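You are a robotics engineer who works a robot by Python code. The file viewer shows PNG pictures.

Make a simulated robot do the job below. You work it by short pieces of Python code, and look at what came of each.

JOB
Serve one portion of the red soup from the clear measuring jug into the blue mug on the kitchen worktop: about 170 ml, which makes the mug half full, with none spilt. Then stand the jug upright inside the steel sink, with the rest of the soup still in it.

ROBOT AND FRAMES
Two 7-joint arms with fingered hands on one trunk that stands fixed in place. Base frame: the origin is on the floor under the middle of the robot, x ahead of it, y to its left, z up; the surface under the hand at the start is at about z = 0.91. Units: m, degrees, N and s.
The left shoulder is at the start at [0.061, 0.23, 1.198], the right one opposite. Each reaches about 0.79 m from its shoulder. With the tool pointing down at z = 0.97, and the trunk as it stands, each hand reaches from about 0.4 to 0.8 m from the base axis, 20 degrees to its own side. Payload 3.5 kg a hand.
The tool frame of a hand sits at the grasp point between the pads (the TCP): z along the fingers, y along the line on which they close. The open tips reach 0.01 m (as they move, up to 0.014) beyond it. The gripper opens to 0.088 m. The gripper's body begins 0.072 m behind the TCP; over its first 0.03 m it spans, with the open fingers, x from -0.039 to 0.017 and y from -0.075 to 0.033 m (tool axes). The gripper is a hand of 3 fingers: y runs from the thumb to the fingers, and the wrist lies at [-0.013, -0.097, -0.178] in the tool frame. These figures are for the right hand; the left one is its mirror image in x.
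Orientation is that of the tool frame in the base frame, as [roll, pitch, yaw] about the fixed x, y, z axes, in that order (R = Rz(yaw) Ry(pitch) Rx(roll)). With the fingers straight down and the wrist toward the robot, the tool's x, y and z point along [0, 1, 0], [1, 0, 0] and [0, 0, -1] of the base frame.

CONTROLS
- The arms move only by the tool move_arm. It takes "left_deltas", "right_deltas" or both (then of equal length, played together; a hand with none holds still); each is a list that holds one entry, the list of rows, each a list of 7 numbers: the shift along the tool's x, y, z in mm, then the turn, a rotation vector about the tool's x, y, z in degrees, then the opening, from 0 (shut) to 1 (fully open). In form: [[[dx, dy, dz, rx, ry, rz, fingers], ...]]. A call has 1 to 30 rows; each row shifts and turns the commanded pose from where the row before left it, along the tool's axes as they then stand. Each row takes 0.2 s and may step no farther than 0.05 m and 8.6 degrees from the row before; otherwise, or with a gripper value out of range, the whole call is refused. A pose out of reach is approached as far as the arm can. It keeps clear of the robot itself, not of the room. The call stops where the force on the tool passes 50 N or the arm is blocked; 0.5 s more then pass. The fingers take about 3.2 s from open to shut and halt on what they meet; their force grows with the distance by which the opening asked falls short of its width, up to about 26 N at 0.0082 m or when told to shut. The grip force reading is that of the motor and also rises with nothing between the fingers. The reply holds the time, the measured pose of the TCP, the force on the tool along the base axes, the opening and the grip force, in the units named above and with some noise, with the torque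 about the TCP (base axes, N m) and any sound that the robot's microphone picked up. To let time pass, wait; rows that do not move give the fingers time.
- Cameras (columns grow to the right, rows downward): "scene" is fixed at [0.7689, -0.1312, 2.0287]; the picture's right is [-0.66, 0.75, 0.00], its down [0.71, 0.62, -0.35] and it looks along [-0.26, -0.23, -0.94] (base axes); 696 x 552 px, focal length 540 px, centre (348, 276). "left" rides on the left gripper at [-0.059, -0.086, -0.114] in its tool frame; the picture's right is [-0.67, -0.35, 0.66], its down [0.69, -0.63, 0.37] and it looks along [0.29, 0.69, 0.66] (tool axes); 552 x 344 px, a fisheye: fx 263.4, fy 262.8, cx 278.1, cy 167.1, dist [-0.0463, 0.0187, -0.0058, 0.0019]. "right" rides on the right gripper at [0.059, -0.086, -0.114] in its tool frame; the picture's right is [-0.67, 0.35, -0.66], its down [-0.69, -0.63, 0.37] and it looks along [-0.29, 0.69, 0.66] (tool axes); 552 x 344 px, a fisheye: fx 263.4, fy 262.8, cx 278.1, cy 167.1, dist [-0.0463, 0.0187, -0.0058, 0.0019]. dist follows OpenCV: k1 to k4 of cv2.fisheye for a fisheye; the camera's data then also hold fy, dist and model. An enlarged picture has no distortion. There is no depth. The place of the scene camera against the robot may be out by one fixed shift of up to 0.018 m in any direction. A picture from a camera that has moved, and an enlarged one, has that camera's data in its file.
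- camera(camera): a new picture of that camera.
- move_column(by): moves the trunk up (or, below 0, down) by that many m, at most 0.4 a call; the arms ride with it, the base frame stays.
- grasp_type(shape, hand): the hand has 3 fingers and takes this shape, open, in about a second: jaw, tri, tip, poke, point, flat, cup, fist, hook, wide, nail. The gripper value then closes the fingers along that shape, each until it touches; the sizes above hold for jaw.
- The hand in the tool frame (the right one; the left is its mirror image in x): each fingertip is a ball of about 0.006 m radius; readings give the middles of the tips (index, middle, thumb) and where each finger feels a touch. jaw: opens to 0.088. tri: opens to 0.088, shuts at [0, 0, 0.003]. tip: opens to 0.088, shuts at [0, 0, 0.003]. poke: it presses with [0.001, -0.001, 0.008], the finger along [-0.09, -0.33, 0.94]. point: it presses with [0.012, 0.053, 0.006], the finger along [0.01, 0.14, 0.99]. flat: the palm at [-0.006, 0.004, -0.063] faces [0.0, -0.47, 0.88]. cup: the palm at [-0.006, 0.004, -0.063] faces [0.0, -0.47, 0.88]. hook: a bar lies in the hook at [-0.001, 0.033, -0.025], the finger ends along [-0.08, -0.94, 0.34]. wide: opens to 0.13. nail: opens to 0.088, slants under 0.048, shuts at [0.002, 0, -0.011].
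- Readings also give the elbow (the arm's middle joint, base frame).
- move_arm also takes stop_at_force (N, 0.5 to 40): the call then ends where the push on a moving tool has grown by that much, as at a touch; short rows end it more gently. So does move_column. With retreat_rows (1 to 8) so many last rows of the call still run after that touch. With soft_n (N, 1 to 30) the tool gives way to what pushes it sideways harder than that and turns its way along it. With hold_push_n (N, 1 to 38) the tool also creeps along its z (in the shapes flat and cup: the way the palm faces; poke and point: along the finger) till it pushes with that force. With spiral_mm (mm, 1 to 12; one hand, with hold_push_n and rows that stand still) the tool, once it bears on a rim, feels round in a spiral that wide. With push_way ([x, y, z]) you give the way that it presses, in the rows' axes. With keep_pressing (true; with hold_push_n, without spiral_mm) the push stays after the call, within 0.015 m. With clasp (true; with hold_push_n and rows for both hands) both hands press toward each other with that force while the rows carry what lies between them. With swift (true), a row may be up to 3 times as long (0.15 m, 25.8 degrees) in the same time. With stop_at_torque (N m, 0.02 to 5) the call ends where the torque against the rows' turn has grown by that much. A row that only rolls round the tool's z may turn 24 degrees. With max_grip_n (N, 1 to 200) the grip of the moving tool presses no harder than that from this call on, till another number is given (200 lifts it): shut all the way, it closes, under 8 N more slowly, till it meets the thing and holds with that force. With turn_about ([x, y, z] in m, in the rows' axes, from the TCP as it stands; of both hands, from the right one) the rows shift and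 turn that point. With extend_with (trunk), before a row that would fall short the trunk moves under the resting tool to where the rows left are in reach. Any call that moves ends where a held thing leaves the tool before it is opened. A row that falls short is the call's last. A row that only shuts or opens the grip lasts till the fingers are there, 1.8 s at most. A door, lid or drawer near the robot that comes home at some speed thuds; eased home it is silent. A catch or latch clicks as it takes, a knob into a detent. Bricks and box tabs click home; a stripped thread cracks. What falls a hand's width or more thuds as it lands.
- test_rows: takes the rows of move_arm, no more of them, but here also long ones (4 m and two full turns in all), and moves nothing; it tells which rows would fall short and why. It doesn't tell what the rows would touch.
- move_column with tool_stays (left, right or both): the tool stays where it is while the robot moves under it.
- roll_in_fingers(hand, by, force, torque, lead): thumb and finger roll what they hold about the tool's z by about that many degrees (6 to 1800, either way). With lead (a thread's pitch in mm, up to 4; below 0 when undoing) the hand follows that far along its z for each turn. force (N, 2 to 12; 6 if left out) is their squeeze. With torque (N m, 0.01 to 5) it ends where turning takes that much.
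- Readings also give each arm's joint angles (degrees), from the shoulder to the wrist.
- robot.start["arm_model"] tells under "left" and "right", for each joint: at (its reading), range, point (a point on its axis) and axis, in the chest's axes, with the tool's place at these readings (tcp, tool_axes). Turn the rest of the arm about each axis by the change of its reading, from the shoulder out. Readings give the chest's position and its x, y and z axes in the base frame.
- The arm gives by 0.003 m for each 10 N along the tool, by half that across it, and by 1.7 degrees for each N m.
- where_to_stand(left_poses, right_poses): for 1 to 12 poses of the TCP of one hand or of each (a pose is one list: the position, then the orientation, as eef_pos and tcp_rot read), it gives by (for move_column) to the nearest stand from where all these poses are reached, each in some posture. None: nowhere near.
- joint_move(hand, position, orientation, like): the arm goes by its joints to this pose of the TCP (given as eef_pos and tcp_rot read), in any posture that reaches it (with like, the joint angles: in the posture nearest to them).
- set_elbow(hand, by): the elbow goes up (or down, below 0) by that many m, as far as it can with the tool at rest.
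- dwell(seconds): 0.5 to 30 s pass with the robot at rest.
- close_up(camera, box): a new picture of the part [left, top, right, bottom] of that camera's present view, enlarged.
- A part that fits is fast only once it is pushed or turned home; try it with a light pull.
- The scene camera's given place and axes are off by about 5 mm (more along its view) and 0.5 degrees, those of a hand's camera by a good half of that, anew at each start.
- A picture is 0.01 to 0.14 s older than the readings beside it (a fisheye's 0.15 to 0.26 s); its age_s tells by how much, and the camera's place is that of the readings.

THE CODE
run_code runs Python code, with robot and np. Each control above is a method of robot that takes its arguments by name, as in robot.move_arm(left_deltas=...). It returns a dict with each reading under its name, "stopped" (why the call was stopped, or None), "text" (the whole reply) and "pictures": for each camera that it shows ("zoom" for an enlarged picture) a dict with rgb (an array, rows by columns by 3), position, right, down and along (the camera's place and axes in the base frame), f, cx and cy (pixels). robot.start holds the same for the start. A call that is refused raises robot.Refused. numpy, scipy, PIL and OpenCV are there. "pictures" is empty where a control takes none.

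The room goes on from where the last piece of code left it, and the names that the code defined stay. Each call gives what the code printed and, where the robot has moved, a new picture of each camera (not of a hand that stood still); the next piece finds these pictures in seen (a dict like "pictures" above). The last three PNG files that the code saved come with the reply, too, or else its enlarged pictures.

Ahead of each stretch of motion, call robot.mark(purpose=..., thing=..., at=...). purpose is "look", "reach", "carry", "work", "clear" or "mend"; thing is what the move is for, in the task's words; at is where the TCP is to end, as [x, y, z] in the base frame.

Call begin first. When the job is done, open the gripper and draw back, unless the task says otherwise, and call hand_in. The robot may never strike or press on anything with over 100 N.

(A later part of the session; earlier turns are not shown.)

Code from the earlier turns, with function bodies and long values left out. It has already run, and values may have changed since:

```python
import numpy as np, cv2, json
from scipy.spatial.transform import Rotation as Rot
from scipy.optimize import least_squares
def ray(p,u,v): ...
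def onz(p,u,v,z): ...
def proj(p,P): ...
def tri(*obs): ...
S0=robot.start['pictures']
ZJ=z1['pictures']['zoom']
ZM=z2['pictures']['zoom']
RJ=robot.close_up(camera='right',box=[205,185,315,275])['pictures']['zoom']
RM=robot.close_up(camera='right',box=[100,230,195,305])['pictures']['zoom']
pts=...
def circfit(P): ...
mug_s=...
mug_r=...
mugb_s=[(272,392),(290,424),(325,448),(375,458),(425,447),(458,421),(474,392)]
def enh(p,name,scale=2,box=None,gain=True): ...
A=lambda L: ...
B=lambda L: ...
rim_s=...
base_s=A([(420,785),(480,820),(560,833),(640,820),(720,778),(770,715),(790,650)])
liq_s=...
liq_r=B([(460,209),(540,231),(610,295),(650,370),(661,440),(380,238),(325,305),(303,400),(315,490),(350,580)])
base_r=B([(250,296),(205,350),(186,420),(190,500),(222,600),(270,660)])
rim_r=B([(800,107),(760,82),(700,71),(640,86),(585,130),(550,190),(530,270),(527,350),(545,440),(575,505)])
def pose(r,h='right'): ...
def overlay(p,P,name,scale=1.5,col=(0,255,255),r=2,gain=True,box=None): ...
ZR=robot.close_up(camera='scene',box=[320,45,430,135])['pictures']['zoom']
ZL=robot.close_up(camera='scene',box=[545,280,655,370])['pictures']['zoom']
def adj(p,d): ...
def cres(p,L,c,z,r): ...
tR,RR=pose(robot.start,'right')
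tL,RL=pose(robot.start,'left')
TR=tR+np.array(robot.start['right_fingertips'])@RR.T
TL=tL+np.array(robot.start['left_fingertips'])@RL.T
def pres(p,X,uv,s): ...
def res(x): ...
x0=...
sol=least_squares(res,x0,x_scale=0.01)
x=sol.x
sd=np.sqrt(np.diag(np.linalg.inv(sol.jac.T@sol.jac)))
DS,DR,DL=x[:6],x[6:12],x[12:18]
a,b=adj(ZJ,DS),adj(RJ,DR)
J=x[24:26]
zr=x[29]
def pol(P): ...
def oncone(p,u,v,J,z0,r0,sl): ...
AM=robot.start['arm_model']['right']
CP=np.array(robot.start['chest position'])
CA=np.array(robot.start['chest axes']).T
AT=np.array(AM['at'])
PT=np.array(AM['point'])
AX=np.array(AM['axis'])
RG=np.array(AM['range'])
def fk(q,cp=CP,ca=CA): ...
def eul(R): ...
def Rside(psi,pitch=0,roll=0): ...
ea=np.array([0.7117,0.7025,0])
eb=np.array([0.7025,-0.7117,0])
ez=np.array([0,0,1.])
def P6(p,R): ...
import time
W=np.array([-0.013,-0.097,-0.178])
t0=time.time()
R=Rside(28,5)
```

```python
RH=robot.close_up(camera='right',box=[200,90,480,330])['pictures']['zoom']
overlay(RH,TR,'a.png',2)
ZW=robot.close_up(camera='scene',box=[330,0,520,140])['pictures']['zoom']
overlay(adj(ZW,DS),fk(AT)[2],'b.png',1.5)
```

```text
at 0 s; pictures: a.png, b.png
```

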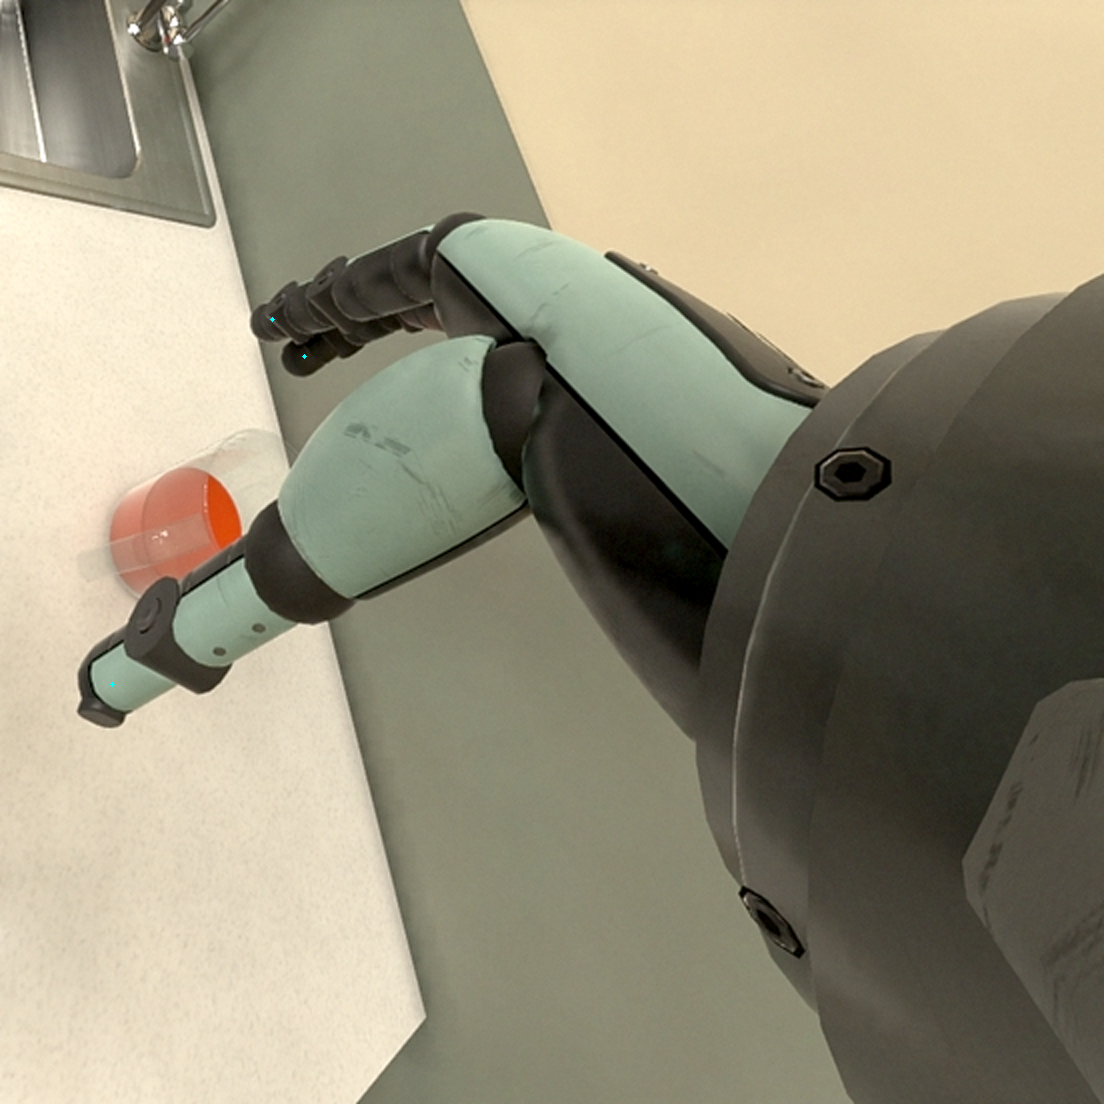

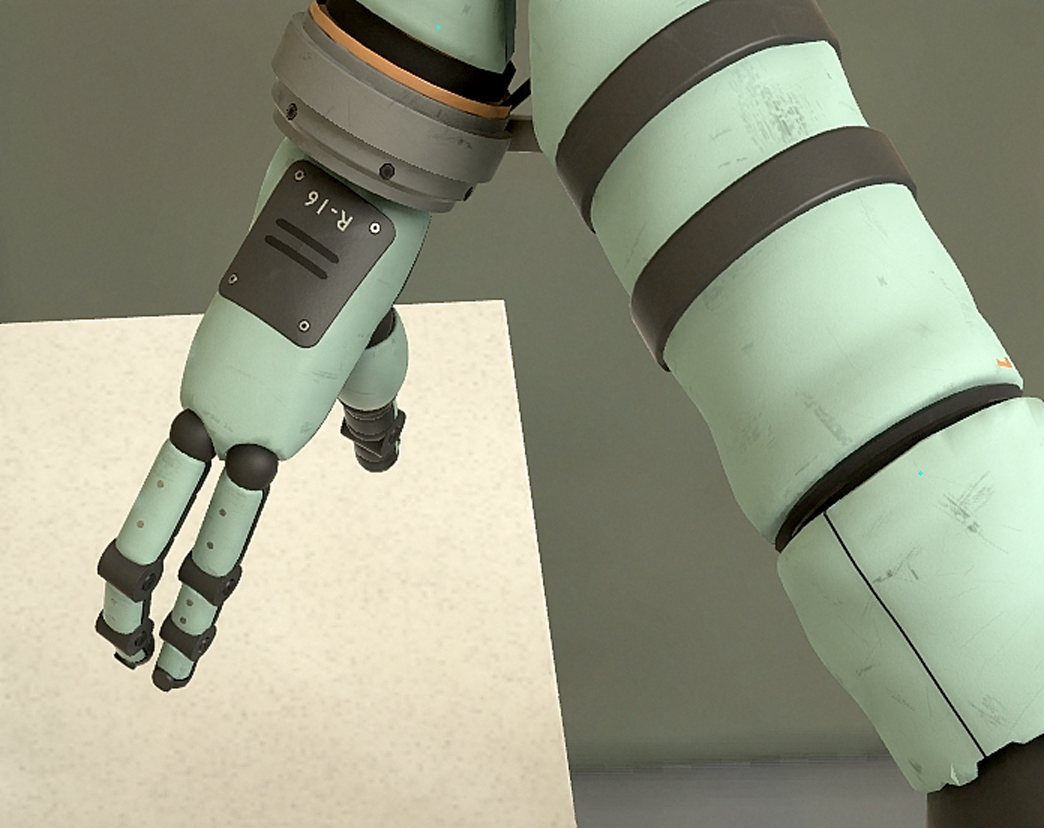

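```python
zr_=adj(ZR,DS)
tool=lambda X:(X-tR)@RR
for nm,s_,r_ in (('iMCP',(353,244),(465,250)),('iPIP',(308,366),(335,298)),('iDIP',(281,436),(293,309)),('itip',(264,476),(272,320)),('ttip',(493,229),(112,686)),('tIP',(488,200),(178,635))):
    X,e=tri((zr_,*s_),(RH,r_[0]/2,r_[1]/2));print(nm,tool(X),e)
def onx(p,u,v,xx):
    o,d=ray(p,u,v);o=tool(o);d=d@RR;return o+d*(xx-o[0])/d[0]
for nm,r_ in (('tCMC',(480,420)),('tMCP',(305,558)),('tIP',(178,635)),('ttip',(112,686))):
    print(nm,[onx(RH,r_[0]/2,r_[1]/2,xx) for xx in (0,0.004,0.008)])
```

```text
iMCP [ 0.0087  0.0231 -0.0658] [0.0004362960151433118, 0.0004362960151434583]
iPIP [ 0.0072  0.0354 -0.0291] [0.0009522464364823082, 0.0009522464364822316]
iDIP [ 0.0067  0.0448 -0.0102] [0.0004311915866016795, 0.0004311915866017077]
itip [0.0053 0.0499 0.0022] [6.209329009856407e-05, 6.209329009850588e-05]
ttip [-0.     -0.0502  0.001 ] [3.460162448174733e-05, 3.460162448159456e-05]
tIP [ 0.0019 -0.0436 -0.017 ] [0.0005092662831582473, 0.0005092662831581058]
tCMC [array([ 0.    , -0.0125, -0.0671]), array([ 0.004 , -0.0175, -0.0703]), array([ 0.008 , -0.0225, -0.0735])]
tMCP [array([-0.    , -0.0312, -0.0386]), array([ 0.004 , -0.0349, -0.0437]), array([ 0.008 , -0.0387, -0.0489])]
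tIP [array([ 0.    , -0.0418, -0.0127]), array([ 0.004 , -0.0448, -0.0196]), array([ 0.008 , -0.0479, -0.0264])]
ttip [array([ 0.    , -0.0502,  0.0009]), array([ 0.004 , -0.0526, -0.0069]), array([ 0.008 , -0.0551, -0.0147])]
at 0 s; pictures: none, as the robot has not moved
```

```python
zl_=adj(ZL,DS)
def rayT(p,u,v,left=False):
    o,d=ray(p,u,v)
    if left: m=np.array([-1,1,1]);return ((o-tL)@RL)*m,(d@RL)*m
    return (o-tR)@RR,d@RR
def triR(*rs):
    A_=sum(np.eye(3)-np.outer(d,d) for o,d in rs);b_=sum((np.eye(3)-np.outer(d,d))@o for o,d in rs)
    X=np.linalg.solve(A_,b_);return X,[round(float(np.linalg.norm(np.cross(X-o,d))),4) for o,d in rs]
for nm,s_,l_,xx in (('mMCP',(287,208),(394,272),-0.013),('mPIP',(217,357),(254,402),-0.011),('mDIP',(211,429),(203,435),-0.0097),('mtip',(222,450),(190,432),-0.0091),('iMCP',(353,244),(321,201),0.009),('iPIP',(307,366),(220,308),0.007),('iDIP',(281,436),(169,357),0.006)):
    r1,r2=rayT(zr_,*s_),rayT(zl_,*l_,True)
    print(nm,triR(r1,r2),r1[0]+r1[1]*(xx-r1[0][0])/r1[1][0])
LH=robot.close_up(camera='left',box=[195,115,285,190])['pictures']['zoom']
RF=robot.close_up(camera='right',box=[270,115,360,190])['pictures']['zoom']
ZH=robot.close_up(camera='scene',box=[262,168,308,214])['pictures']['zoom']
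overlay(RF,TR,'a.png',1.5);overlay(ZH,TR,'b.png',1.5)
```

```text
mMCP (array([-0.0087,  0.0278, -0.0698]), [0.0003, 0.0003]) [-0.013   0.0228 -0.0617]
mPIP (array([-0.008 ,  0.0541, -0.0388]), [0.0, 0.0]) [-0.011   0.0507 -0.0329]
mDIP (array([-0.0097,  0.0536, -0.0081]), [0.0003, 0.0003]) [-0.0097  0.054  -0.0082]
mtip (array([-0.0096,  0.0489,  0.0053]), [0.0004, 0.0004]) [-0.0091  0.05    0.0041]
iMCP (array([ 0.0102,  0.025 , -0.0696]), [0.0004, 0.0004]) [ 0.009   0.0239 -0.0672]
iPIP (array([ 0.0075,  0.0381, -0.0325]), [0.0007, 0.0007]) [ 0.007   0.0366 -0.0313]
iDIP (array([ 0.0057,  0.044 , -0.009 ]), [0.0, 0.0]) [ 0.006   0.0444 -0.0097]
at 0 s; pictures: a.png, b.png
```

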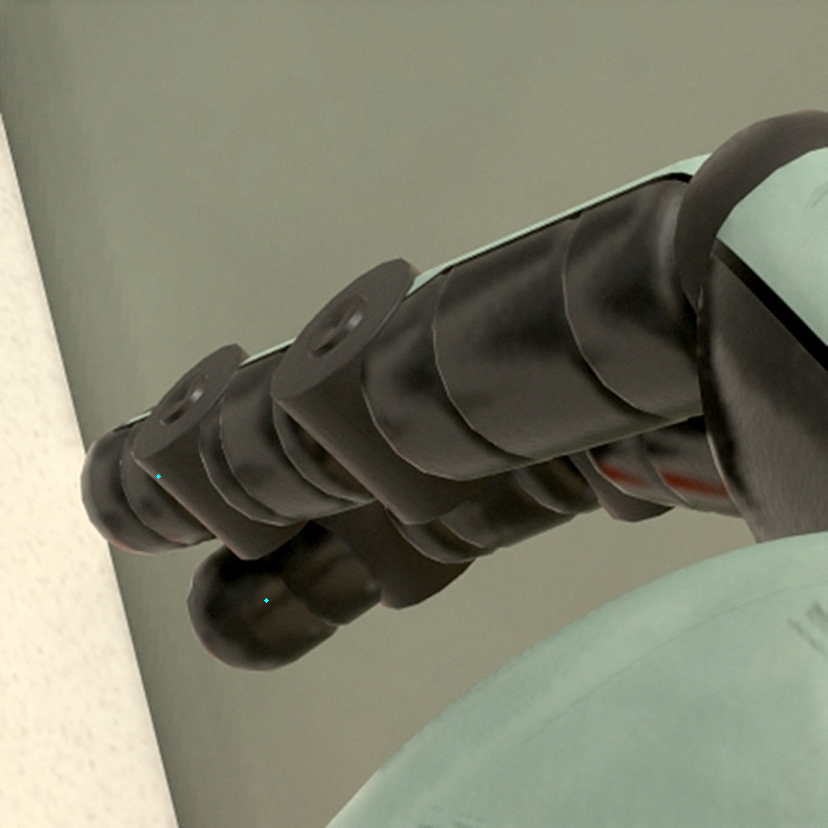

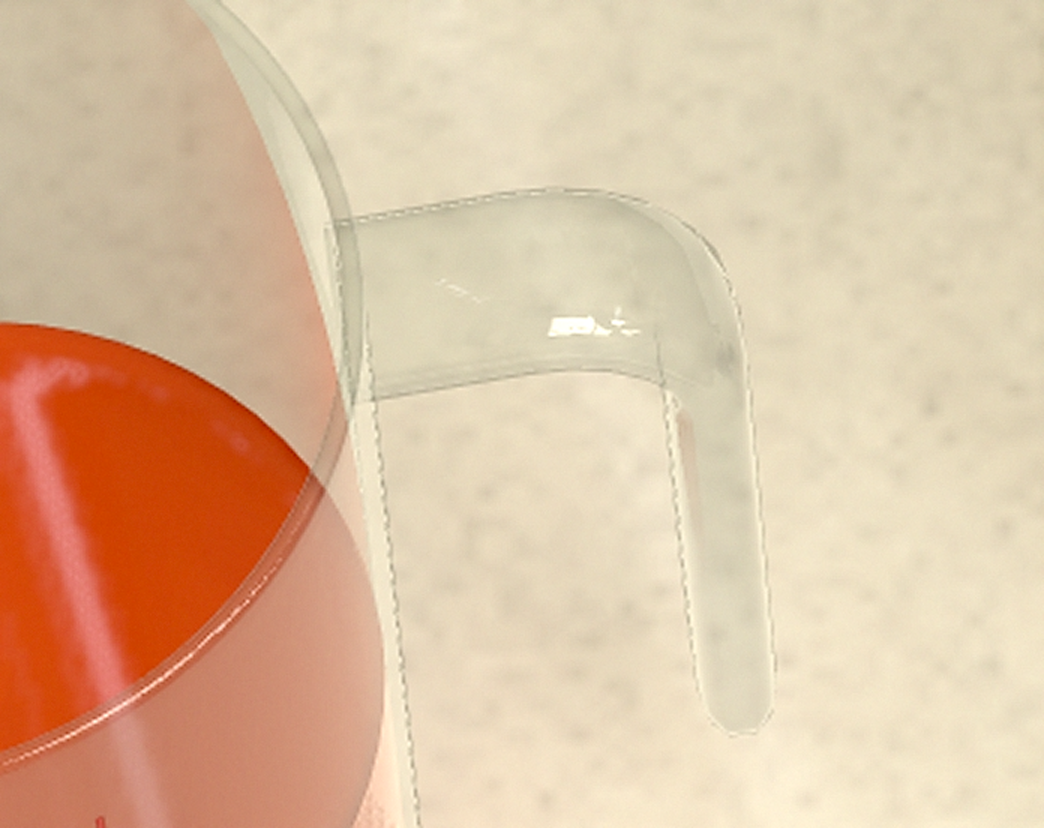

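```python
from scipy.spatial.transform import Slerp
from scipy.interpolate import CubicSpline, PchipInterpolator
def Rz(d): return Rot.from_euler('z',d,degrees=True).as_matrix()
def Ry(d): return Rot.from_euler('y',d,degrees=True).as_matrix()
def Rx(d): return Rot.from_euler('x',d,degrees=True).as_matrix()
RD=np.c_[[0,1,0],[1,0,0],[0,0,-1]].astype(float)
# jug frame: origin base centre, x to the spout, z up
GR=Rz(2.0)@Ry(-10)@RD; Gp=np.array([-0.080,0.001,0.1175])
def jug2tool(p,R): return p+R@Gp,R@GR
def mkrows(poses,grips,cur):
    p0,R0=cur;rows=[]
    grips=np.broadcast_to(grips,len(poses))
    for (p,R),g in zip(poses,grips):
        rows.append([float(v) for v in np.r_[R0.T@(p-p0)*1000,np.degrees(Rot.from_matrix(R0.T@R).as_rotvec()),g]]);p0,R0=p,R
    return rows
def ease(n): s=np.arange(1,n+1)/n;return s*s*(3-2*s)
def line(c,t,n):
    sl=Slerp([0,1],Rot.from_matrix([c[1],t[1]]))
    return [(c[0]+(t[0]-c[0])*s,sl(s).as_matrix()) for s in ease(n)]
def show(r):
    print({k.replace('right_',''):v for k,v in r.items() if k.startswith('right') or k in('stopped','time_s','chest position') or 'sound' in k})
def go(poses,grips,**kw):
    global CUR,LAST
    rows=mkrows(poses,grips,CUR)
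    LAST=r=robot.move_arm(right_deltas=[rows],**kw)
    CUR=poses[-1] if r['stopped'] is None else pose(r)
    show(r);m=pose(r);print('err mm',(m[0]-CUR[0])*1000,'deg',np.degrees(Rot.from_matrix(m[1]@CUR[1].T).as_rotvec()))
    return r
CUR=pose(robot.start)
JP=np.r_[J,0.911];JR=Rz(-40.3)
G=jug2tool(JP,JR);PRE=(G[0]+[0,0,0.06],G[1])
MUG=np.array([0.2873,-0.4737,1.0045]);LIP=np.array([0.072,0,0.142])
def lippose(lip,phi,tau):
    R=Rz(phi)@Ry(tau);return lip-R@LIP,R
sv=lambda phi:np.array([np.cos(np.radians(phi)),np.sin(np.radians(phi)),0])
seq=[PRE,G,jug2tool(JP+[0,0,.125],JR),jug2tool(*lippose(MUG+[0,0,.11],-50,40)),jug2tool(*lippose(MUG-0.015*sv(-50)+[0,0,.018],-50,62)),jug2tool(*lippose(MUG-0.015*sv(-50)+[0,0,.018],-50,80)),
     jug2tool(*lippose(MUG+[0,0,.11],-50,40)),jug2tool(0.39*ea+0.68*eb+0.96*ez,Rz(-5)),jug2tool(0.39*ea+0.68*eb+0.737*ez,Rz(-5))]
print(robot.test_rows(right_deltas=[mkrows(seq,0.8,CUR)])['text'])
print(G,PRE)
```

```text
right hand would fall short: row 8, 9 (row 8: the arm would meet the robot's body; short by 0.465 m and 54.0 degrees; another posture of the arm reaches the last pose; with extend_with the robot looks for a place from which the rows are in reach)
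right fingertips at the last pose, as now bent (base frame): [[0.723, -0.198, 0.863], [0.724, -0.212, 0.862], [0.625, -0.198, 0.847]]
(array([ 0.4357, -0.5936,  1.0285]), array([[ 0.6198,  0.7729,  0.1363],
       [ 0.7848, -0.6104, -0.1076],
       [ 0.    ,  0.1736, -0.9848]])) (array([ 0.4357, -0.5936,  1.0885]), array([[ 0.6198,  0.7729,  0.1363],
       [ 0.7848, -0.6104, -0.1076],
       [ 0.    ,  0.1736, -0.9848]]))
at 0 s; pictures: scene
```

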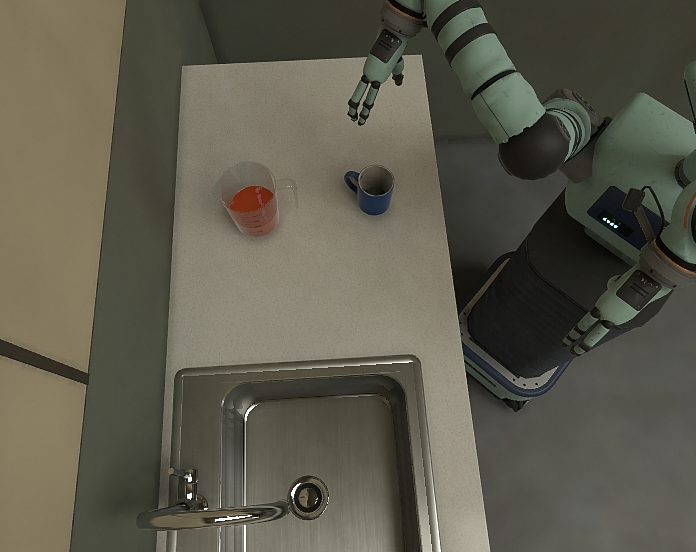

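```python
def tst(seq,g=0.8,cur=None):
    return robot.test_rows(right_deltas=[mkrows(seq,g,cur or CUR)])['text'].split('\n')[0]
for phi in (-30,-40,-50,-70):
  base=[PRE,G,jug2tool(JP+[0,0,.125],JR),jug2tool(*lippose(MUG+[0,0,.11],phi,40)),jug2tool(*lippose(MUG-0.015*sv(phi)+[0,0,.018],phi,62)),jug2tool(*lippose(MUG-0.015*sv(phi)+[0,0,.018],phi,78)),jug2tool(*lippose(MUG+[0,0,.06],phi,50))]
  for nm,via in dict(direct=[],fwd=[jug2tool(0.05*ea+0.68*eb+1.02*ez,Rz(-30))],side=[jug2tool(0.08*ea+0.55*eb+0.98*ez,Rz(-25))]).items():
    print(phi,nm,tst(base+via+[jug2tool(0.39*ea+0.68*eb+0.96*ez,Rz(-5)),jug2tool(0.39*ea+0.68*eb+0.737*ez,Rz(-5))]))
```

```text
-30 direct right hand would fall short: row 8, 9 (row 8: the arm would meet the robot's body; short by 0.416 m and 42.0 degrees; another posture of the arm reaches the last pose; with extend_with the robot looks for a place from which the rows are in reach)
-30 fwd every row is in reach
-30 side right hand would fall short: row 8, 9, 10 (row 8: the arm would meet the robot's body; short by 0.128 m and 28.0 degrees; another posture of the arm reaches the last pose; with extend_with the robot looks for a place from which the rows are in reach)
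-40 direct right hand would fall short: row 8, 9 (row 8: the arm would meet the robot's body; short by 0.427 m and 49.0 degrees; another posture of the arm reaches the last pose; with extend_with the robot looks for a place from which the rows are in reach)
-40 fwd every row is in reach
-40 side right hand would fall short: row 8, 9, 10 (row 8: the arm would meet the robot's body; short by 0.129 m and 32.0 degrees; another posture of the arm reaches the last pose; with extend_with the robot looks for a place from which the rows are in reach)
-50 direct right hand would fall short: row 8, 9 (row 8: the arm would meet the robot's body; short by 0.421 m and 55.0 degrees; another posture of the arm reaches the last pose; with extend_with the robot looks for a place from which the rows are in reach)
-50 fwd every row is in reach
-50 side right hand would fall short: row 8, 9, 10 (row 8: the arm would meet the robot's body; short by 0.118 m and 35.0 degrees; another posture of the arm reaches the last pose; with extend_with the robot looks for a place from which the rows are in reach)
-70 direct right hand would fall short: row 8, 9 (row 8: the arm would meet the robot's body; short by 0.414 m and 71.0 degrees; another posture of the arm reaches the last pose; with extend_with the robot looks for a place from which the rows are in reach)
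-70 fwd every row is in reach
-70 side right hand would fall short: row 8, 9, 10 (row 8: the arm would meet the robot's body; short by 0.116 m and 49.0 degrees; another posture of the arm reaches the last pose; with extend_with the robot looks for a place from which the rows are in reach)
at 0 s; pictures: scene
```

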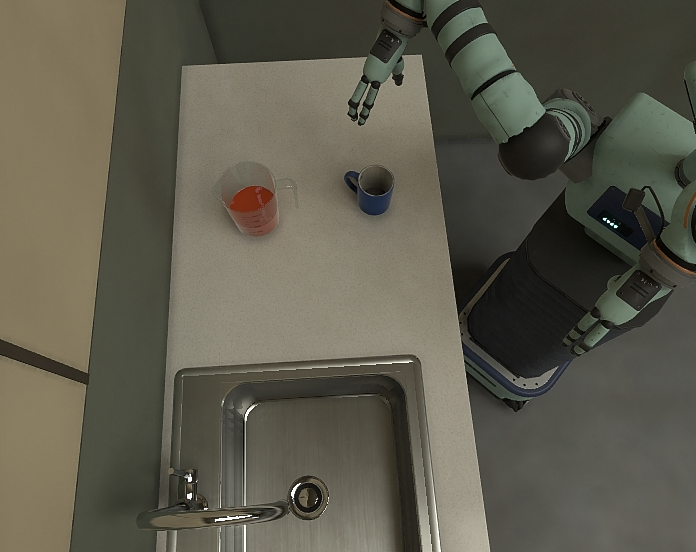

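```python
robot.mark(purpose='reach',thing='clear measuring jug',at=[float(v) for v in G[0]])
r=go(line(CUR,PRE,12),np.linspace(1,0.8,12))
H1=robot.close_up(camera='right',box=[170,80,390,300])['pictures']['zoom']
S1=robot.close_up(camera='scene',box=[200,135,340,245])['pictures']['zoom']
def ring(r,h,n=48,a0=0,a1=360): t=np.radians(np.linspace(a0,a1,n));return np.c_[r*np.cos(t),r*np.sin(t),np.full(n,h)]
hp=[(-0.059,0.135),(-0.07,0.135),(-0.083,0.135),(-0.097,0.129),(-0.1025,0.115),(-0.101,0.08),(-0.099,0.04)]
JM=np.vstack([ring(0.06,0.142,36,40,320),ring(0.0515,0,24),[LIP],[[x_,s*0.0105,h_] for x_,h_ in hp for s in(-1,1)]])
t,R=pose(r);T=t+np.array(r['right_fingertips'])@R.T
overlay(adj(H1,DR),np.vstack([JP+JM@JR.T,T]),'a.png',2);overlay(adj(S1,DS),np.vstack([JP+JM@JR.T,T]),'b.png',1.6)
```

```text
{'stopped': None, 'time_s': 3.7, 'eef_pos': [0.4339, -0.592, 1.0907], 'tcp_rot': [170.2, 0.0, 51.9], 'ft_force': [-0.5, -0.1, 0.0], 'wrist_torque': [0.02, 0.02, 0.03], 'finger_gap': 0.0694, 'grip_force': 0.0, 'shape': 'jaw', 'fingertips': [[0.0054, 0.0354, 0.0068], [-0.0084, 0.0369, 0.0035], [0.0005, -0.0301, 0.0041]], 'joint angles': [71.7, 19.4, 72.4, 107.7, 103.2, 126.7, 91.1], 'elbow': [0.3402, -0.2976, 1.0726], "right joints allow a turn about the tool's z of": [70.0, -360.0], 'chest position': [0.0086, -0.0011, 1.1687]}
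err mm [-1.8126  1.554   2.2   ] deg [0.1237 0.1572 0.2   ]
at 4 s; pictures: scene, right, a.png, b.png
```

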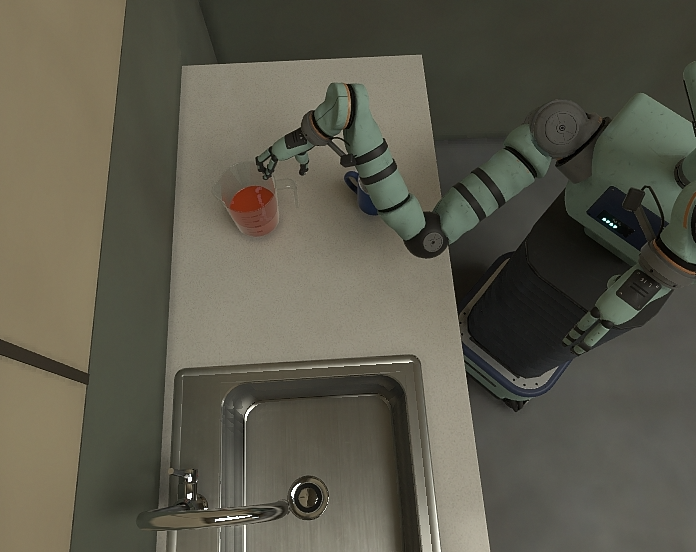

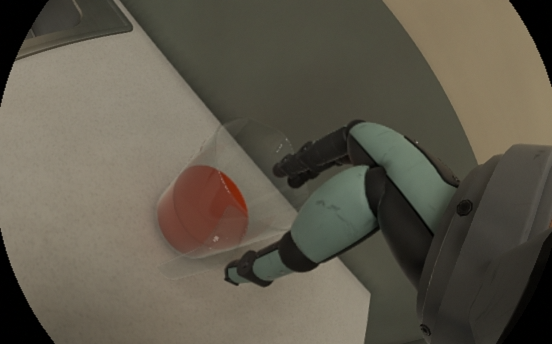

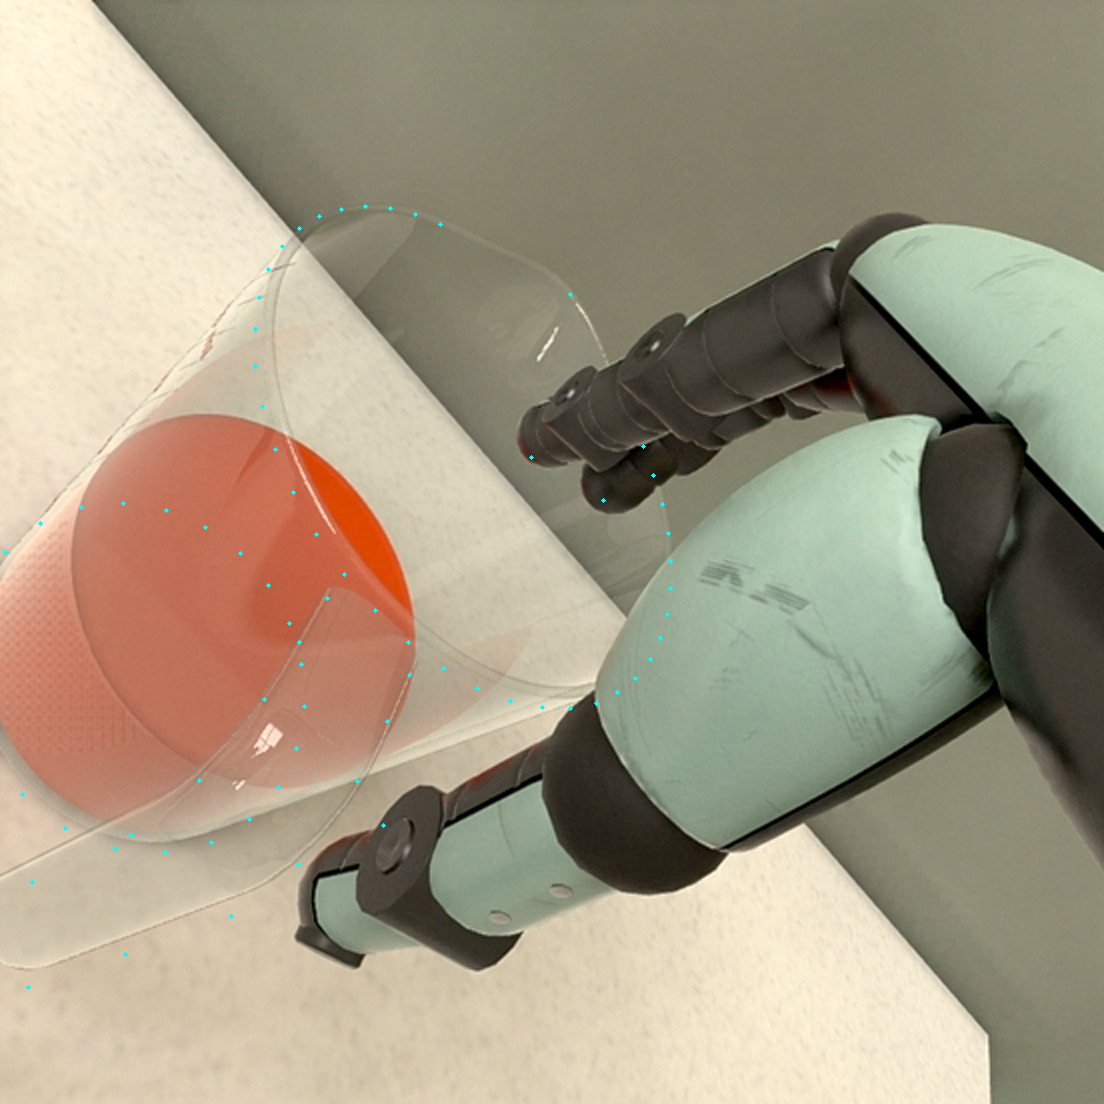

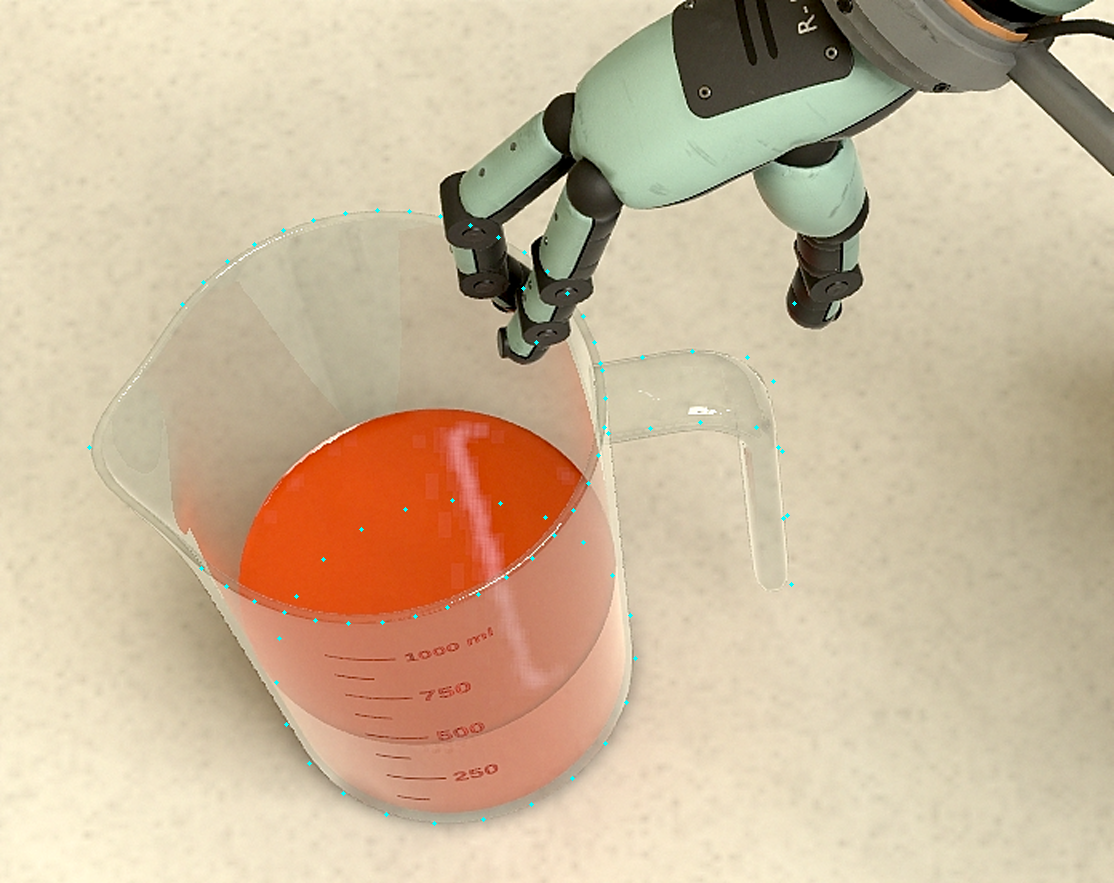

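```python
c=robot.camera(camera='right');print(c['text'],c.keys())
print(r['text'])
def ik(p,R,q0,elb=None,w=1.0,cp=CP,ca=CA):
    def f(q):
        t,Rr,P=fk(q,cp,ca)
        e=[(t-p)*1000,np.degrees(Rot.from_matrix(Rr@R.T).as_rotvec())*5,(q-q0)*0.01]
        if elb is not None: e.append([(swiv(P)-elb+180)%360-180])
        return np.concatenate(e)
    s=least_squares(f,np.clip(q0,RG[:,0]+.1,RG[:,1]-.1),bounds=(RG[:,0],RG[:,1]))
    return s.x,np.linalg.norm(s.fun[:6])
def swiv(P):
    u=P[5]-P[1];u/=np.linalg.norm(u);up=ez-u*u[2];up/=np.linalg.norm(up);lf=np.cross(up,u);e=P[3]-P[1]
    return np.degrees(np.arctan2(e@lf,e@up))
q1=np.array(r['right_joint angles']);print(fk(q1),swiv(fk(q1)[2]),swiv(fk(AT)[2]))
def scan(ps,q0):
    q0,e=ik(*ps,q0);s0=swiv(fk(q0)[2]);print('nearest',q0.round(),round(s0),fk(q0)[2][3],round(e,1))
    for d in (-1,1):
        q=q0
        for s in np.arange(s0+20*d,s0+260*d,20*d):
            q,e=ik(*ps,q,s);P=fk(q)[2]
            print('   ',round(s),q.round(),P[3],round(e,1))
            if e>1: break
    return q0
qg=scan(G,q1)
q=qg
for a_,b_ in zip(seq[1:5],seq[2:6]):
    for ps in line(a_,b_,8): q,e=ik(*ps,q)
    print(q.round(),fk(q)[2][3],e)
scan(seq[5],q)
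```

```text
taken dict_keys(['stopped', 'text', 'taken', 'pictures'])
time_s: 3.7
left_eef_pos: [0.4049, -0.0121, 1.3156]
left_tcp_rot: [-179.9, 0.0, 89.9]
left_ft_force: [0.1, 1.1, 0.1]
left_wrist_torque: [-0.04, 0.03, 0.02]
left_finger_gap: 0.0872
left_grip_force: 0.1
left_shape: jaw
left_fingertips: [[-0.0049, 0.0491, 0.0016], [0.0092, 0.0502, 0.0023], [-0.0003, -0.0498, 0.0008]]
left_joint angles: [143.9, 45.7, -79.8, 92.5, -113.6, 113.3, -138.7]
left_elbow: [0.2456, 0.2756, 1.4316]
right_eef_pos: [0.4339, -0.592, 1.0907]
right_tcp_rot: [170.2, 0.0, 51.9]
right_ft_force: [-0.5, -0.1, 0.0]
right_wrist_torque: [0.02, 0.02, 0.03]
right_finger_gap: 0.0694
right_grip_force: 0.0
right_shape: jaw
right_fingertips: [[0.0054, 0.0354, 0.0068], [-0.0084, 0.0369, 0.0035], [0.0005, -0.0301, 0.0041]]
right_joint angles: [71.7, 19.4, 72.4, 107.7, 103.2, 126.7, 91.1]
right_elbow: [0.3402, -0.2976, 1.0726]
right joints allow a turn about the tool's z of: [70.0, -360.0]
trunk travel left (down, up): [-0.245, 0.209]
chest position: [0.0086, -0.0011, 1.1687]
chest axes: [[0.9928, 0.0001, -0.1199], [0.0, 1.0, 0.0011], [0.1199, -0.0011, 0.9928]]
(array([ 0.4311, -0.59  ,  1.0951]), array([[ 0.617 ,  0.7747,  0.1384],
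       [ 0.787 , -0.6076, -0.1068],
       [ 0.0013,  0.1748, -0.9846]]), array([[ 0.0447, -0.1727,  1.1662],
       [ 0.065 , -0.236 ,  1.1769],
       [ 0.147 , -0.2477,  1.141 ],
       [ 0.3422, -0.2989,  1.0734],
       [ 0.354 , -0.3777,  1.1268],
       [ 0.3235, -0.5222,  1.2533],
       [ 0.3553, -0.547 ,  1.2158]])) 131.8810376198584 70.2941341354551
nearest [ 66.  14.  78. 108. 115. 115.  98.] 132 [ 0.3277 -0.2821  1.0339] 0.0
    112 [ 81.  12.  92. 108. 111. 102.  90.] [ 0.3576 -0.2527  1.1008] 0.0
    92 [ 96.  15. 106. 108. 109.  88.  83.] [ 0.3692 -0.241   1.178 ] 0.0
    72 [110.  21. 118. 108. 109.  72.  77.] [ 0.3609 -0.2483  1.2558] 0.0
    52 [123.  30. 129. 107. 110.  56.  69.] [ 0.3341 -0.2731  1.3244] 0.0
    32 [134.  41. 139. 107. 115.  39.  59.] [ 0.292  -0.3121  1.3759] 0.0
    12 [145.  53. 146. 106. 128.  24.  41.] [ 0.2398 -0.3601  1.4044] 0.0
    -8 [151.  60. 147. 106. 136.  19.  28.] [ 0.2092 -0.3833  1.4126] 8.9
    152 [ 51.  19.  65. 108. 123. 124. 109.] [ 0.2832 -0.3253  0.9857] 0.0
    172 [ 38.  28.  53. 107. 135. 127. 124.] [ 0.2297 -0.3766  0.9618] 0.0
    192 [ 27.  38.  44. 107. 152. 123. 143.] [ 0.1737 -0.4296  0.9647] 0.0
    212 [ 19.  47.  37. 106. 164. 118. 158.] [ 0.1358 -0.4654  0.9836] 2.3
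[ 80.  24.  70. 102.  94. 129.  88.] [ 0.3549 -0.3075  1.1263] 6.285107974200723e-05
[125.   4.  74. 133.  10. 124.  64.] [ 0.3229 -0.141   1.3229] 9.309789308477038e-05
[118.  12.  91. 123.   5. 129.  67.] [ 0.3475 -0.1929  1.2941] 3.1459137027144864e-05
[122.  24. 104. 101. -14. 140.  73.] [ 0.3366 -0.2499  1.3247] 8.373034888849654e-05
nearest [122.  24. 104. 101. -14. 140.  73.] 71 [ 0.3366 -0.2499  1.3247] 0.0
    51 [136.  30. 115. 101. -12. 124.  98.] [ 0.2961 -0.2583  1.3868] 0.0
    31 [149.  38. 125. 101. -16. 113. 118.] [ 0.244  -0.2837  1.4331] 0.0
    11 [161.  47. 134. 100. -25. 107. 136.] [ 0.1867 -0.3226  1.458 ] 0.0
    -9 [170.  56. 140.  99. -35. 106. 150.] [ 0.1433 -0.3608  1.4597] 1.5
    91 [110.  22.  94. 102. -29. 164.  42.] [ 0.358  -0.2565  1.2654] 1.1
at 4 s; pictures: none, as the robot has not moved
```

```python
q=AT.copy()
for ps in line(pose(robot.start),PRE,24): q,e=ik(*ps,q)
print('min-norm prediction',q.round(),fk(q)[2][3])
t1,R1=pose(r)
print(H1['position'],H1['age_s'],S1['age_s'],(np.array(H1['position'])-t1)@R1)
for nm,s_,h_ in (('index',(522,343),(548,432)),('thumb',(813,303),(347,895))):
    X,e=tri((adj(S1,DS),s_[0]/1.6,s_[1]/1.6),(H1,h_[0]/2,h_[1]/2));print(nm,(X-t1)@R1,e)
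C2=lambda L:[(u/2,v/2) for u,v in L]
rim_h=C2([(440,223),(400,209),(365,205),(325,214),(290,243),(270,285),(264,335),(270,400),(290,465),(325,535),(450,660),(500,685),(550,696),(668,530)])
liq_h=C2([(200,413),(270,430),(340,476),(390,545),(414,630),(140,430),(95,478),(72,560),(85,650),(130,725),(200,778)])
base_h=C2([(0,745),(30,792),(80,828),(140,842),(200,835)])
def res2(x):
    r_=list(res(x[:-3]))+list(x[-3:]/0.001)
    zt,mx,my,mz,mr,mrb,jx,jy,rb,zl,rl,zr,rr=x[18:31];j=np.array([jx,jy])
    h=adj(H1,x[6:12]);h['position']=h['position']+x[-3:]
    r_+=cres(h,rim_h,j,zr,rr)+cres(h,liq_h,j,zl,rl)+cres(h,base_h,j,zt+0.001,rb)
    h=adj(RH,x[6:12])
    for X,uv in zip(TR,[(272,321),(303,356),(112,686)]): r_+=pres(h,X,(uv[0]/2,uv[1]/2),0.0007)
    return np.array(r_)
sol=least_squares(res2,np.r_[x[:46],0,0,0],x_scale=0.01);x=sol.x
print(sol.cost,len(sol.fun));print(x[:18].reshape(3,6));print(x[18:31]);print(x[31:].reshape(-1,3))
DS,DR=x[:6],x[6:12];J=x[24:26];a=adj(ZJ,DS);h=adj(H1,DR);h['position']=h['position']+x[-3:]
print('spout',pol(onz(a,*A([(108,362)])[0],x[29])))
for nm,s_,r_ in (('root near',(757,348),(333,588)),('root far',(745,255),(416,645))):
    X,e=tri((a,*A([s_])[0]),(h,*C2([r_])[0]));print(nm,X,pol(X),e)
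H2=robot.close_up(camera='right',box=[145,165,315,320])['pictures']['zoom']
JP=np.r_[J,x[18]]
overlay(adj(H2,DR),np.vstack([JP+JM@JR.T,T]),'a.png',2)
```

```text
min-norm prediction [ 61.  23.  64. 106. 110. 133.  99.] [ 0.3141 -0.3324  1.0344]
[ 0.3907 -0.4818  1.1888] 0.204 0.057 [ 0.0601 -0.0838 -0.114 ]
index [0.0076 0.0392 0.003 ] [8.369255651085822e-06, 8.369255650938803e-06]
thumb [-0.0012 -0.0357  0.0086] [0.0005844278865623461, 0.0005844278865624126]
53.22821312704545 213
[[-0.0031  0.005  -0.     -0.0035  0.0021 -0.0085]
 [-0.0003 -0.001  -0.0026 -0.004   0.003  -0.0029]
 [-0.0011  0.0005  0.0007 -0.0009 -0.003   0.0001]]
[ 0.9107  0.2883 -0.4735  1.0048  0.0399  0.0379  0.4973 -0.6454  0.0509  0.9644  0.0519  1.0536  0.0598]
[[ 0.866  -0.1579  0.7373]
 [ 0.5016 -0.169   0.9114]
 [ 0.8566 -0.5234  0.9057]
 [ 0.9664 -0.3513  1.0643]
 [ 0.8757 -0.1677  1.1141]
 [-0.0012  0.0016 -0.0001]]
spout (np.float64(0.0718), np.float64(-40.1), np.float64(1.0536))
root near [ 0.4602 -0.5996  1.0462] (np.float64(0.0589), np.float64(129.0), np.float64(1.0462)) [0.00029594901754105893, 0.00029594901754092986]
root far [ 0.4483 -0.6134  1.0509] (np.float64(0.0585), np.float64(146.9), np.float64(1.0509)) [0.0004773817281822848, 0.0004773817281823267]
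at 4 s; pictures: a.png
```

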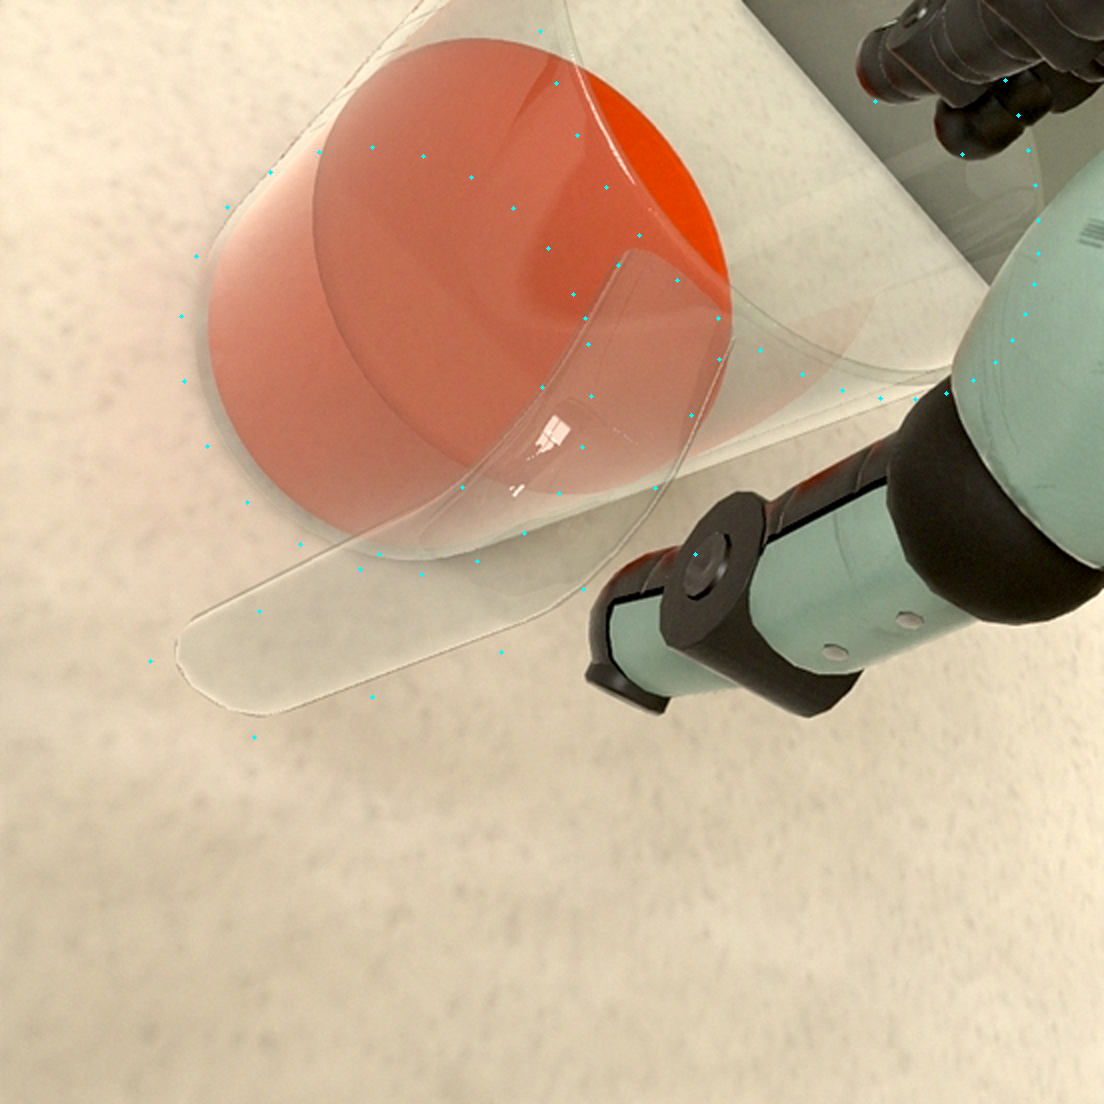

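```python
# camera in the tool frame
p0=adj(S0['right'],DR)
CT=dict(position=(p0['position']-tR)@RR,right=p0['right']@RR,down=p0['down']@RR,along=p0['along']@RR);print(CT)
def intool(p): q=dict(p);q.update(CT);return q
def handle_pts(ro=0.1005,top=0.136,w=0.021,th=0.008,rc=0.018,low=0.038,lean=0.04):
    path=[((-x_,top-th/2),(0,1)) for x_ in np.linspace(0.058,ro-rc,14)]
    path+=[((-(ro-rc)-(rc-th/2)*np.sin(t),top-rc+(rc-th/2)*np.cos(t)),(-np.sin(t),np.cos(t))) for t in np.linspace(0.1,np.pi/2,14)]
    path+=[((-(ro-th/2)+lean*(top-rc-h_),h_),(-1,0)) for h_ in np.linspace(top-rc-0.002,low,30)]
    t=np.linspace(0,2*np.pi,24,endpoint=False);u=np.sign(np.cos(t))*abs(np.cos(t))**0.5*w/2;v=np.sign(np.sin(t))*abs(np.sin(t))**0.5*th/2
    return np.array([np.c_[c_[0]+n[0]*v,u,c_[1]+n[1]*v] for c_,n in path])
def sil(p,P,L):
    U=proj(p,P.reshape(-1,3)).reshape(len(P),-1,2).astype(np.float32)
    hs=[cv2.convexHull(np.vstack([U[i],U[i+1]])) for i in range(len(U)-1)]
    return [max(cv2.pointPolygonTest(h_,(float(u),float(v)),True) for h_ in hs) for u,v in L]
hs_h=C2([(610,275),(575,335),(535,395),(485,455),(430,502),(350,540),(270,579),(205,610),(300,708),(380,678),(460,648),(535,617),(600,572),(655,505),(700,420),(728,355)])
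hs_s=[(u/1.5,v/1.5) for u,v in [(380,213),(460,199),(560,186),(630,196),(700,235),(737,290),(750,380),(763,520),(775,670),(703,680),(688,550),(673,430),(640,377),(570,369),(480,382),(400,395)]]
def fitj(y):
    p=y[:3];R=Rz(y[3]);HP=handle_pts(*y[4:9])
    pt,Rt=(p-PRE[0])@PRE[1],PRE[1].T@R
    def w(pic):
        q=intool(pic);q['position']=PRE[0]+PRE[1]@q['position']
        for k in('right','down','along'): q[k]=PRE[1]@q[k]
        return q
    h=w(H1)
    e=cres(h,rim_h,p[:2],p[2]+0.1429,0.0598)+cres(h,liq_h,p[:2],p[2]+0.0537,0.0519)+cres(h,base_h,p[:2],p[2]+0.001,0.0505)
    e+=list(np.array(sil(w(H2),p+HP@R.T,hs_h))/1.5)
    e+=list(np.array(sil(adj(ZH,DS),JP+HP@Rz(y[3]).T,hs_s))/1.5)
    e+=[(y[3]+40.1)/0.7,(y[7]-0.008)/0.001]
    return np.array(e)
y0=np.r_[JP,-40.3,0.1005,0.136,0.021,0.008,0.018]
s=least_squares(lambda d:fitj(y0+(d-1)*np.r_[[.01]*3,10,[.01]*5]),np.ones(9),diff_step=3e-3);y=y0+(s.x-1)*np.r_[[.01]*3,10,[.01]*5]
print(s.cost,len(s.fun),y,JP)
```

```text
{'position': array([ 0.061 , -0.088 , -0.1165]), 'right': array([-0.6659,  0.348 , -0.6599]), 'down': array([-0.6874, -0.6297,  0.3617]), 'along': array([-0.2897,  0.6946,  0.6586])}
25.320715938687368 64 [  0.4978  -0.648    0.9088 -39.7617   0.1017   0.1382   0.0214   0.009    0.0235] [ 0.4973 -0.6454  0.9107]
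at 4 s; pictures: none, as the robot has not moved
```

```python
HP=handle_pts(*y[4:9])
G=jug2tool(np.array([0.4978,-0.6475,0.9092]),Rz(-39.8))
r=go(line(CUR,G,8),0.8,stop_at_force=5)
H3=robot.close_up(camera='right',box=[160,50,420,310])['pictures']['zoom']
S3=robot.close_up(camera='scene',box=[200,135,340,245])['pictures']['zoom']
t,R=pose(r);T=t+np.array(r['right_fingertips'])@R.T
overlay(adj(H3,DR),np.vstack([JP+JM@JR.T,T]),'a.png',2);overlay(adj(S3,DS),np.vstack([JP+JM@JR.T,T]),'b.png',1.6)
print((T-JP)@Rz(-39.8))
```

```text
{'stopped': None, 'time_s': 6.8, 'eef_pos': [0.4367, -0.594, 1.0285], 'tcp_rot': [170.2, 0.0, 51.9], 'ft_force': [-0.1, 0.2, 0.0], 'wrist_torque': [0.01, 0.01, 0.0], 'finger_gap': 0.0694, 'grip_force': 0.1, 'shape': 'jaw', 'fingertips': [[0.005, 0.0428, 0.002], [-0.0094, 0.0409, 0.0024], [-0.0004, -0.042, 0.0016]], 'joint angles': [65.6, 14.4, 77.0, 108.8, 114.6, 117.2, 96.7], 'elbow': [0.3278, -0.2869, 1.0299], "right joints allow a turn about the tool's z of": [60.0, -90.0], 'chest position': [0.0086, -0.0011, 1.1687]}
err mm [-0.2774  1.5229  1.8   ] deg [ 0.123   0.1577 -0.3   ]
[[-0.0371  0.0069  0.1231]
 [-0.0385 -0.0075  0.1224]
 [-0.1205 -0.0009  0.1091]]
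at 7 s; pictures: scene, right, a.png, b.png
```

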